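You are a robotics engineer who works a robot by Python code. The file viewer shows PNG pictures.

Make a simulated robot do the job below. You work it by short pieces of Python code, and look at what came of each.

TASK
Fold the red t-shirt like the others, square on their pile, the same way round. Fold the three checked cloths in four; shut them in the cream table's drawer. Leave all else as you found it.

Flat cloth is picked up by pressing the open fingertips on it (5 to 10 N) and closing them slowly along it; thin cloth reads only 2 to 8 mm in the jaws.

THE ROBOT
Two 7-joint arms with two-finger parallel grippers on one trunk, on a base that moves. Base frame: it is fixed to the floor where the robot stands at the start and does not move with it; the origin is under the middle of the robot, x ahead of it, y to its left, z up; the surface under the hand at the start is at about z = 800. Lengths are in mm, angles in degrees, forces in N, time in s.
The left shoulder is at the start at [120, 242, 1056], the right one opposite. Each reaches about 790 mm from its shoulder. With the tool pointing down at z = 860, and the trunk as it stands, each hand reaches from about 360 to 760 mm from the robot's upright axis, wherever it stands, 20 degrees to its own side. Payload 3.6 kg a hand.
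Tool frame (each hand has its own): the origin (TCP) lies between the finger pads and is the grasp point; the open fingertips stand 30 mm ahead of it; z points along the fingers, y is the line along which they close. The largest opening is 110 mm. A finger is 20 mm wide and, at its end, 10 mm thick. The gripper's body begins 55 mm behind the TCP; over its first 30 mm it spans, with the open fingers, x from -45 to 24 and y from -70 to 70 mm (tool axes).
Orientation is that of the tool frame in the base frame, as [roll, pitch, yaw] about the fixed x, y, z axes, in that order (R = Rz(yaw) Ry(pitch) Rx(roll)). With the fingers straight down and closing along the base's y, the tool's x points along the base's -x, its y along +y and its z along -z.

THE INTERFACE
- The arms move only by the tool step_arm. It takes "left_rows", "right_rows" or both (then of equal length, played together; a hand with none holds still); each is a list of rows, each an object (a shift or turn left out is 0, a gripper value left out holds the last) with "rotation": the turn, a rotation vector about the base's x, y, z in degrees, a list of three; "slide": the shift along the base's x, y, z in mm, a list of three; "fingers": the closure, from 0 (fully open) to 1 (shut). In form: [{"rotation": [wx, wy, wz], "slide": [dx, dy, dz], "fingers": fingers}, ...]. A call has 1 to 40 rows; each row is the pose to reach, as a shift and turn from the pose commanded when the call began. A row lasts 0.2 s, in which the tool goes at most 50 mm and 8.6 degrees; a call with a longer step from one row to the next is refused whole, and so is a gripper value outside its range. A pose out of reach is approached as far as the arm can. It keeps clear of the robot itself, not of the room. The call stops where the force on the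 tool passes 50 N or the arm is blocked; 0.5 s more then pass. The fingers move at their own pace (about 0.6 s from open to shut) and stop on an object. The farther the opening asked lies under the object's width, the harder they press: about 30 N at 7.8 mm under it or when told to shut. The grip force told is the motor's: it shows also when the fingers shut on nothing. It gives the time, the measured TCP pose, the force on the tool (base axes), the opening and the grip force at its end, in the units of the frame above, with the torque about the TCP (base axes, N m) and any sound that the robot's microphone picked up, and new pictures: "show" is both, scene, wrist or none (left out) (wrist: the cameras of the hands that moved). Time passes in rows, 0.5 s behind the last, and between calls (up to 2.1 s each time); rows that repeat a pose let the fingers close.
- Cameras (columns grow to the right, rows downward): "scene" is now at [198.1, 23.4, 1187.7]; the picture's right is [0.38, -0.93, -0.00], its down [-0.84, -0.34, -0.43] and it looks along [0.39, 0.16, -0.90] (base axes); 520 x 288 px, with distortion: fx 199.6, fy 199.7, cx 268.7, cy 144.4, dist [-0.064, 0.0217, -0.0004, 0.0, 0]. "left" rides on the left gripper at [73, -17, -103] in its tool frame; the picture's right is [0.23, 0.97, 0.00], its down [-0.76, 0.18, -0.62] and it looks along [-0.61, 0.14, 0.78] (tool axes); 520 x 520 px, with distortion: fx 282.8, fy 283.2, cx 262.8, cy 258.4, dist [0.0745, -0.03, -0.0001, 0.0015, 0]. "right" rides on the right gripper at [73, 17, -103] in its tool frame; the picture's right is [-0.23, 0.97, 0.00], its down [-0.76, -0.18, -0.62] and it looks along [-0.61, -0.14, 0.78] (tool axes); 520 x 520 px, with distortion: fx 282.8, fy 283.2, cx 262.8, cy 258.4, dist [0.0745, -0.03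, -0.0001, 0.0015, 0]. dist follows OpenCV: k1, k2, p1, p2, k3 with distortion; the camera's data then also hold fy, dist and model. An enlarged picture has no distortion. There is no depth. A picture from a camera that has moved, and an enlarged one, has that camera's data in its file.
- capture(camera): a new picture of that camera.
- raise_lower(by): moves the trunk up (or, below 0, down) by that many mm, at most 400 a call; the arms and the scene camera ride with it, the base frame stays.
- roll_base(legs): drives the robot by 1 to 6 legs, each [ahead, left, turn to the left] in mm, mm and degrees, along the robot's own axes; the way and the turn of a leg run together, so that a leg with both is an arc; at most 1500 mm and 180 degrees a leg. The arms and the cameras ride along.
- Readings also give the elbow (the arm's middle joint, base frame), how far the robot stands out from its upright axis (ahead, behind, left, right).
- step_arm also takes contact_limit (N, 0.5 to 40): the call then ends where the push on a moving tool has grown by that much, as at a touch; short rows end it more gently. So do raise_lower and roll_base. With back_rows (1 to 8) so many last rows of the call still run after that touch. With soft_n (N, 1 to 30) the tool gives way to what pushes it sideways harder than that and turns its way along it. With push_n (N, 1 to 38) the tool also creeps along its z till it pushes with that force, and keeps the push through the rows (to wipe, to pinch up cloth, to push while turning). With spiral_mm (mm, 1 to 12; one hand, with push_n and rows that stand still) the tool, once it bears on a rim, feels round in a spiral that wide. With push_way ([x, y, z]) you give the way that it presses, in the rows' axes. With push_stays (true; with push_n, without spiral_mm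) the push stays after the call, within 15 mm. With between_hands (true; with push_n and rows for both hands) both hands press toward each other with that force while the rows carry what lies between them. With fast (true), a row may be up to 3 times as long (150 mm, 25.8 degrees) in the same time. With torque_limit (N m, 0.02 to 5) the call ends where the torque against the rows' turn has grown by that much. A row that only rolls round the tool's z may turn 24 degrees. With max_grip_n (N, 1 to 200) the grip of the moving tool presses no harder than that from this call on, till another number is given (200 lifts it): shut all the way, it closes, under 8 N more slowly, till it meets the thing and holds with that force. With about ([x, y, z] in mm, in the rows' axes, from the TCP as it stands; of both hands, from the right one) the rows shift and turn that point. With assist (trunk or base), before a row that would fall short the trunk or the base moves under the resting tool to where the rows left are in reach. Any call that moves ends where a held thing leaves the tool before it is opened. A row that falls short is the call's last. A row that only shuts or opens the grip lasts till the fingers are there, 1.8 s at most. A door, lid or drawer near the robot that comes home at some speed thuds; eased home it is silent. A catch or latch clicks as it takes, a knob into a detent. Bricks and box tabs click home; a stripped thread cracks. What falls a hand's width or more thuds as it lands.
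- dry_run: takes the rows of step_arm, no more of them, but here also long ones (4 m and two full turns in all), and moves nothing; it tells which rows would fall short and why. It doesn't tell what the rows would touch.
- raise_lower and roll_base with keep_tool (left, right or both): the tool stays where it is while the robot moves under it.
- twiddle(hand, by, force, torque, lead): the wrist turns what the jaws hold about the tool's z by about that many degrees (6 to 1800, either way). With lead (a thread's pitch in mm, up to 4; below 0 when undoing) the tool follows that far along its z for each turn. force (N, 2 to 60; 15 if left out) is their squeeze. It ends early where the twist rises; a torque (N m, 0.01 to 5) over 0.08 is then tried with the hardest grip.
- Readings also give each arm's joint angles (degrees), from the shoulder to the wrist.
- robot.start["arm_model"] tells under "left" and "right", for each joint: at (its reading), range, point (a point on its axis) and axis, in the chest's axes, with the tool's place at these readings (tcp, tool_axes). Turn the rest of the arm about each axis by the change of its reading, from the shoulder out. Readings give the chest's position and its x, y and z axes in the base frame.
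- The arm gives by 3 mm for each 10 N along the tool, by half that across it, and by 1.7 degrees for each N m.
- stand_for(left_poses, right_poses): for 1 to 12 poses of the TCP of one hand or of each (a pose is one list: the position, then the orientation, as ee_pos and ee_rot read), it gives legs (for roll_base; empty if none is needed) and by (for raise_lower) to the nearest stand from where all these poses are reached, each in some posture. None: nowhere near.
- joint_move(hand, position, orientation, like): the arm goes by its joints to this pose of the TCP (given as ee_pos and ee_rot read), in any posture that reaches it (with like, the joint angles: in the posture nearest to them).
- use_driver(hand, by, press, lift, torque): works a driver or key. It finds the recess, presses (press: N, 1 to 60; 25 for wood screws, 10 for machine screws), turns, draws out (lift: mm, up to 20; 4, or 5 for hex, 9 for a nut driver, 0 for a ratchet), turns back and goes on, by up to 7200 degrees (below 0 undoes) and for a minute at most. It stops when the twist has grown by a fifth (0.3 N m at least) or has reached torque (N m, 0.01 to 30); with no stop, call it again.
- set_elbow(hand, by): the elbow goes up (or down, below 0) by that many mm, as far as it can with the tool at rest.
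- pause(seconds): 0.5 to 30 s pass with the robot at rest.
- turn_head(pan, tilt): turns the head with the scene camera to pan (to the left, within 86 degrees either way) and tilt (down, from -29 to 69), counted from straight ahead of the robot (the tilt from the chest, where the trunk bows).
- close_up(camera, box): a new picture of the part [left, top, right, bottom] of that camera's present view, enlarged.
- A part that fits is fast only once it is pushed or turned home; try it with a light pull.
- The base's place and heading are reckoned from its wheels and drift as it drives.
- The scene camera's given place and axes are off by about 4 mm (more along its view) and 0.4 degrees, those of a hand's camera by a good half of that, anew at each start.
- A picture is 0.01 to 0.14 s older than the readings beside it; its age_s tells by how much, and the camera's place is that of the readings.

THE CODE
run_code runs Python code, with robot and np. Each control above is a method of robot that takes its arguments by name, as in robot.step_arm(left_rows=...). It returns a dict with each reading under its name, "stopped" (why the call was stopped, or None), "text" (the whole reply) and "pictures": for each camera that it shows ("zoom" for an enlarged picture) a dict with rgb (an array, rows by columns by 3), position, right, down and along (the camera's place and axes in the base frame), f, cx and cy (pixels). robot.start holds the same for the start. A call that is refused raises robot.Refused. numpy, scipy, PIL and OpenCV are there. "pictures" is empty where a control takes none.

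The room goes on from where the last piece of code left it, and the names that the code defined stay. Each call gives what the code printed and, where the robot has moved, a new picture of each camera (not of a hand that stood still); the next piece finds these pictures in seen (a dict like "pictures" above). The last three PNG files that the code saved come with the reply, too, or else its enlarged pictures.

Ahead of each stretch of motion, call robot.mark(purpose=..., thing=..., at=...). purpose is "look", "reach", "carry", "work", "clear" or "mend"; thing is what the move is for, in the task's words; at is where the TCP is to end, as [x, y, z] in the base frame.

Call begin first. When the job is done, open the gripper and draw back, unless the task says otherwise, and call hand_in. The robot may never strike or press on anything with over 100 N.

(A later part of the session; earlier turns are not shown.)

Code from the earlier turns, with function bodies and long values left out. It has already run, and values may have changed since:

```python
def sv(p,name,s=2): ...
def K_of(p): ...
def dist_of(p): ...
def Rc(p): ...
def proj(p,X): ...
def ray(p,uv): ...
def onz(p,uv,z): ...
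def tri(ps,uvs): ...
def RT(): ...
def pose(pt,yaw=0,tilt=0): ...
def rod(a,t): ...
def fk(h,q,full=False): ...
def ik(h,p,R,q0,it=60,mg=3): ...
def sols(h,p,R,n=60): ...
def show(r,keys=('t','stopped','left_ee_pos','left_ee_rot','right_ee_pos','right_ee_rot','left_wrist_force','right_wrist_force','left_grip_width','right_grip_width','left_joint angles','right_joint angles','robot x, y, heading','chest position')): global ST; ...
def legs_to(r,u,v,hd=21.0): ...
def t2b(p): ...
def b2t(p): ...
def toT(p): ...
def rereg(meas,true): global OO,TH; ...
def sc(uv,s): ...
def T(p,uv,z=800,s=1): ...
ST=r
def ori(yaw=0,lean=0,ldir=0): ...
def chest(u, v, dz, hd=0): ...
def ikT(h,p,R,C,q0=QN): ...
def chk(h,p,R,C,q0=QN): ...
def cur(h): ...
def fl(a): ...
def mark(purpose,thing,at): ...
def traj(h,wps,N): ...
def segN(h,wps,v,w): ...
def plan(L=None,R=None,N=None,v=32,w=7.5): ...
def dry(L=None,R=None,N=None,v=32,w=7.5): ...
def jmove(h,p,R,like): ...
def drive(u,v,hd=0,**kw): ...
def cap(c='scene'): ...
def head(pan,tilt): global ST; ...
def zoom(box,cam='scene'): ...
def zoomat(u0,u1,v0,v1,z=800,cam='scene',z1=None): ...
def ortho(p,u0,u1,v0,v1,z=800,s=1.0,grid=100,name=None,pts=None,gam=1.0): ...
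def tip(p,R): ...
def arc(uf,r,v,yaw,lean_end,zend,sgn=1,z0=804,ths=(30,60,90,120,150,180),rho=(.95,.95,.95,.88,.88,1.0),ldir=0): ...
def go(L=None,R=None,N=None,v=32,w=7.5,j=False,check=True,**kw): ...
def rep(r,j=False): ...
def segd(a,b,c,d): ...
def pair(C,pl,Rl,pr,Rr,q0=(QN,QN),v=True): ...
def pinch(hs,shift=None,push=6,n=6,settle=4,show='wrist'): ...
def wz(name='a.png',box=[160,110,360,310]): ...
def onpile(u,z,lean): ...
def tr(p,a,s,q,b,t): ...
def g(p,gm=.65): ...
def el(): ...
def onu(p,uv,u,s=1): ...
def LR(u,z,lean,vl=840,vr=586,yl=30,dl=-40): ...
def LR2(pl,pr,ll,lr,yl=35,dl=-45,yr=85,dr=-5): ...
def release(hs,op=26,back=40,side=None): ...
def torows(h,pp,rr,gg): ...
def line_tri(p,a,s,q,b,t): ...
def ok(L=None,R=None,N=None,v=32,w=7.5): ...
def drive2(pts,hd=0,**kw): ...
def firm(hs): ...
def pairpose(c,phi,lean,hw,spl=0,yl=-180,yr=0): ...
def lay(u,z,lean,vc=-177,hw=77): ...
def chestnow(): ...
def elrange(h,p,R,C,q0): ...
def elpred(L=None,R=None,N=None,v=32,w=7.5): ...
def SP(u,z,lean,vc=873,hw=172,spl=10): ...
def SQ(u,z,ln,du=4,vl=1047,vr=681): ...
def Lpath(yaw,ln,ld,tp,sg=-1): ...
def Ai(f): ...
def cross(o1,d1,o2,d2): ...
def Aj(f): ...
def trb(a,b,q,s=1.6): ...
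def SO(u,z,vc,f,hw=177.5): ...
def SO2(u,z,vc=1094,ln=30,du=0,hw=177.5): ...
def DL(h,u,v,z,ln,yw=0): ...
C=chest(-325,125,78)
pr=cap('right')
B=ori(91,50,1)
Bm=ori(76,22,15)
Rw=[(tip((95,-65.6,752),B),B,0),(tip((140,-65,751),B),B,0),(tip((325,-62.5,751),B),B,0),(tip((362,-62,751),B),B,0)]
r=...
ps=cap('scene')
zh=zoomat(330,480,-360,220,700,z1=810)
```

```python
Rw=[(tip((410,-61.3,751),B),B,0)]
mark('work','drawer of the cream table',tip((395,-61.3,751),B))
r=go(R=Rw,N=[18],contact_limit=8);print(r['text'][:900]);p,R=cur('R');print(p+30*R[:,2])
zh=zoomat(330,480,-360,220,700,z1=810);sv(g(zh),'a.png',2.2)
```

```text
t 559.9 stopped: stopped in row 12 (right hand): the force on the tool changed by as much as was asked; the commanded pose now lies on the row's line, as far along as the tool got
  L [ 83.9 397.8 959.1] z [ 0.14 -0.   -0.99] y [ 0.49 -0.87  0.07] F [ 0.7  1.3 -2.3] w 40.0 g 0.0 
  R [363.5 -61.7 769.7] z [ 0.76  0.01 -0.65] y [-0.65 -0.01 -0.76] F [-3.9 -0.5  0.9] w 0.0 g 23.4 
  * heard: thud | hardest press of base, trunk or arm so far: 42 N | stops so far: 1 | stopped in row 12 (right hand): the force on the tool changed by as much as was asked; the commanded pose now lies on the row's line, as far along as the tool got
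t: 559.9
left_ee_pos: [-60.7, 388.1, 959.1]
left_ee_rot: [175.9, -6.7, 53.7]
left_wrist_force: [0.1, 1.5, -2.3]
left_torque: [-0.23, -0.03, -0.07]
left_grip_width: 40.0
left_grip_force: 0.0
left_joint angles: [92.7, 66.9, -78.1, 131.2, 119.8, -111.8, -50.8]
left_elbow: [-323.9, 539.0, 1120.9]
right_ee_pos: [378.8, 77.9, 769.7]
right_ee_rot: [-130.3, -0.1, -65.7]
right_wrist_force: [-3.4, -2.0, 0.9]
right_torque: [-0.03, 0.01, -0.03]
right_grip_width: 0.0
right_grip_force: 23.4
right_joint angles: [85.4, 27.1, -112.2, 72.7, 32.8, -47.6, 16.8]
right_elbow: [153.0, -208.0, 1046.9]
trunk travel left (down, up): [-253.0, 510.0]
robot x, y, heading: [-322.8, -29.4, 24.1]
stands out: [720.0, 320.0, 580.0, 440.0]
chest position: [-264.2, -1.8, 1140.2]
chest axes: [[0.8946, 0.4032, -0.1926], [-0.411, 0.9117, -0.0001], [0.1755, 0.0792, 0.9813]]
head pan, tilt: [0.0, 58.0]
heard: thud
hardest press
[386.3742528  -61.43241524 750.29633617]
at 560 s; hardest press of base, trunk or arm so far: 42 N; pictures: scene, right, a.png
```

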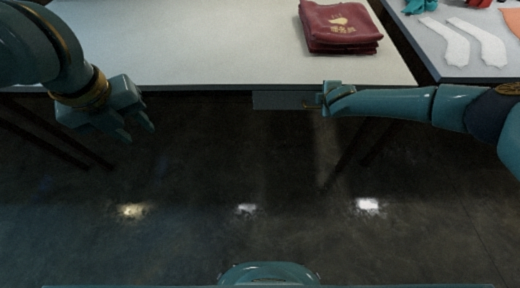

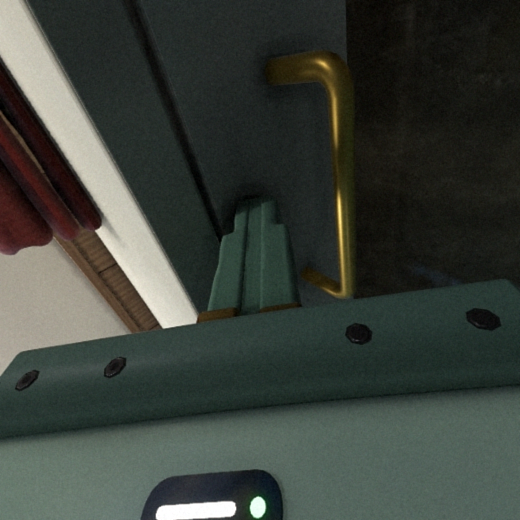

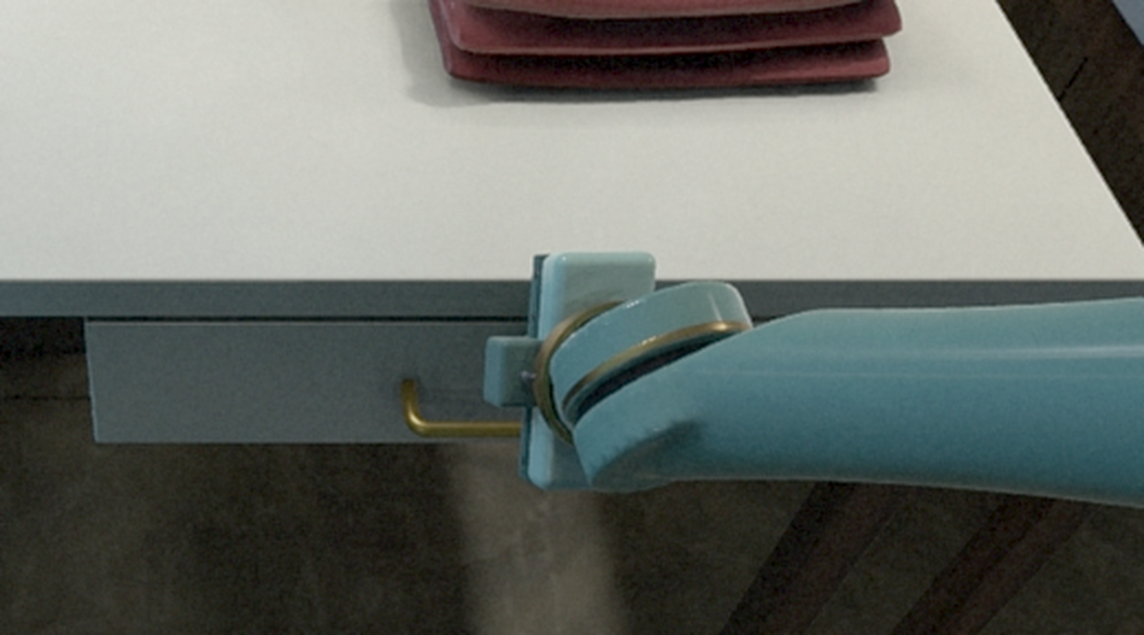

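```python
p,R=cur('R');B2=ori(80,25,10)
Rw=[(p+[-60,-5,30],None,0),(tip((200,-150,870),B2),B2,80)]
t=ok(R=Rw,N=[4,7]);print(t,elpred(R=Rw,N=[4,7]))
if t.startswith('every'):
    mark('clear','drawer of the cream table',Rw[-1][0])
    r=go(R=Rw,N=[4,7]);el()
ps=cap('scene');sv(g(ps),'a.png',2)
zp=zoomat(520,930,-350,20,802,z1=890);sv(g(zp),'b.png',2)
zh=zoomat(330,480,-360,220,690,z1=810);sv(g(zh),'c.png',2)
```

```text
every row is in reach {'R': ([38, -246, 1051], [-66, -383, 1148], [109, 63, -113, 119, 83, -69, 5])}
t 562.5 stopped: None
  L [ 84.  397.9 958.9] z [ 0.14 -0.   -0.99] y [ 0.49 -0.87  0.07] F [ 1.   1.5 -2.5] w 40.0 g 0.1 
  R [ 188.3 -152.   897.9] z [ 0.42  0.08 -0.9 ] y [-0.9   0.19 -0.4 ] F [ 0.6 -0.1 -0.2] w 80.0 g 0.1 
  * hardest press of base, trunk or arm so far: 42 N | stops so far: 1
elbows [ -97.  641. 1121.] [ -68. -386. 1145.]
at 562 s; hardest press of base, trunk or arm so far: 42 N; pictures: scene, right, a.png, b.png, c.png
```

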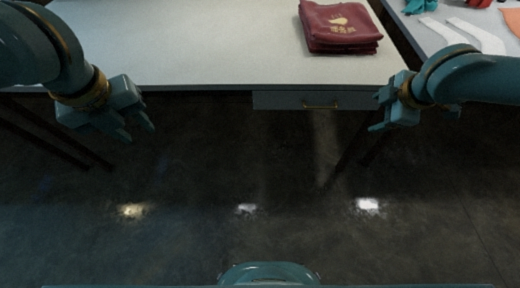

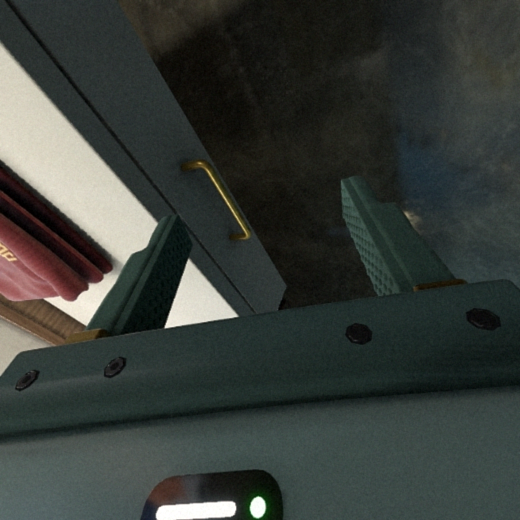

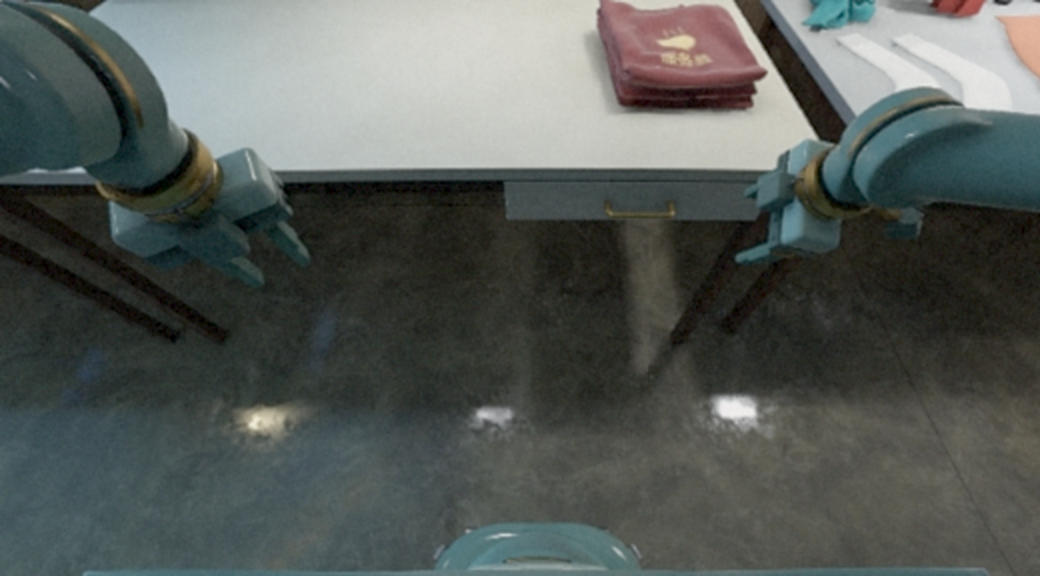

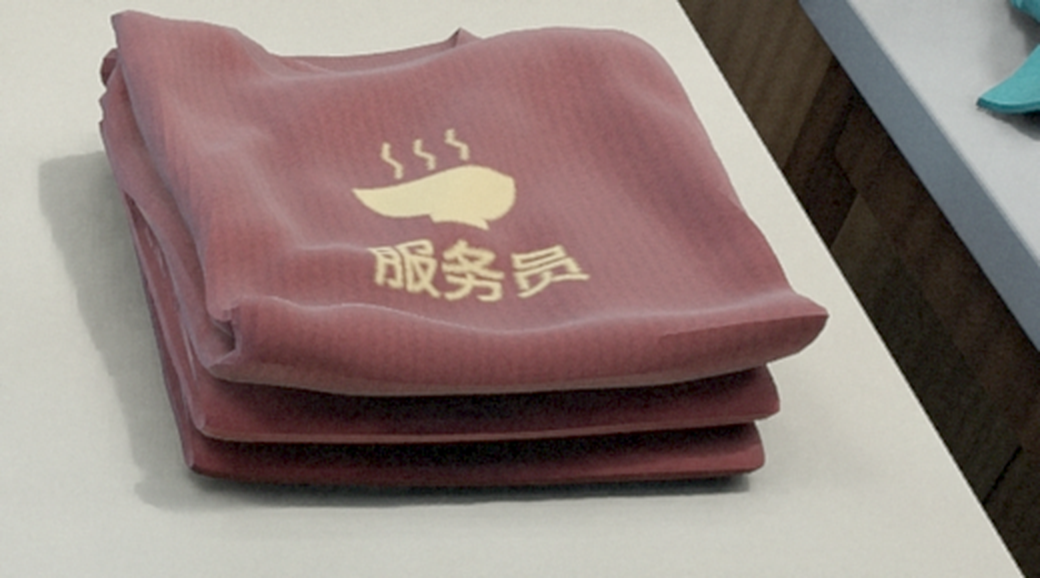

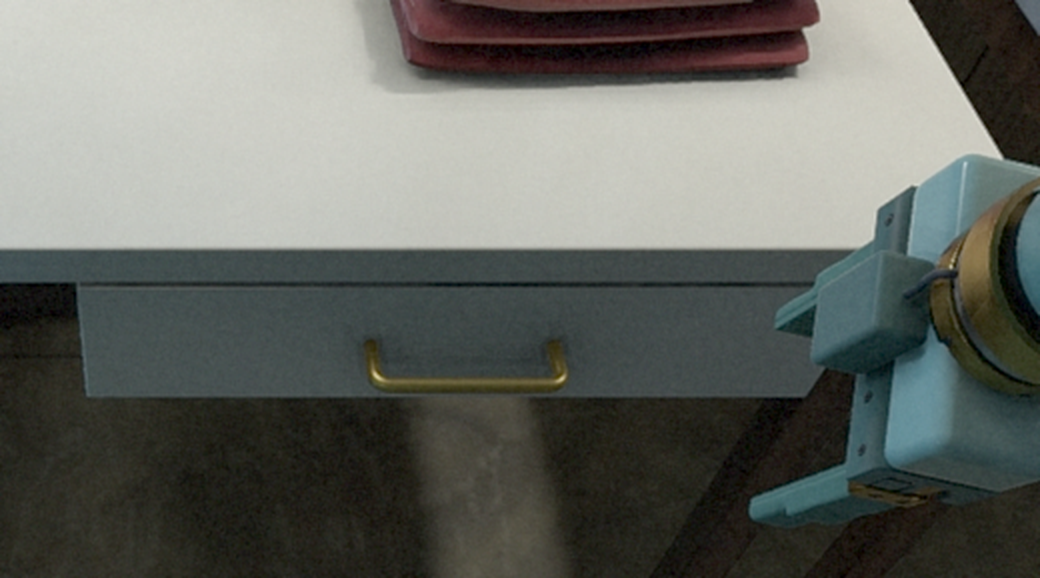

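Request:
hand_in()

```text
Handed in.
```

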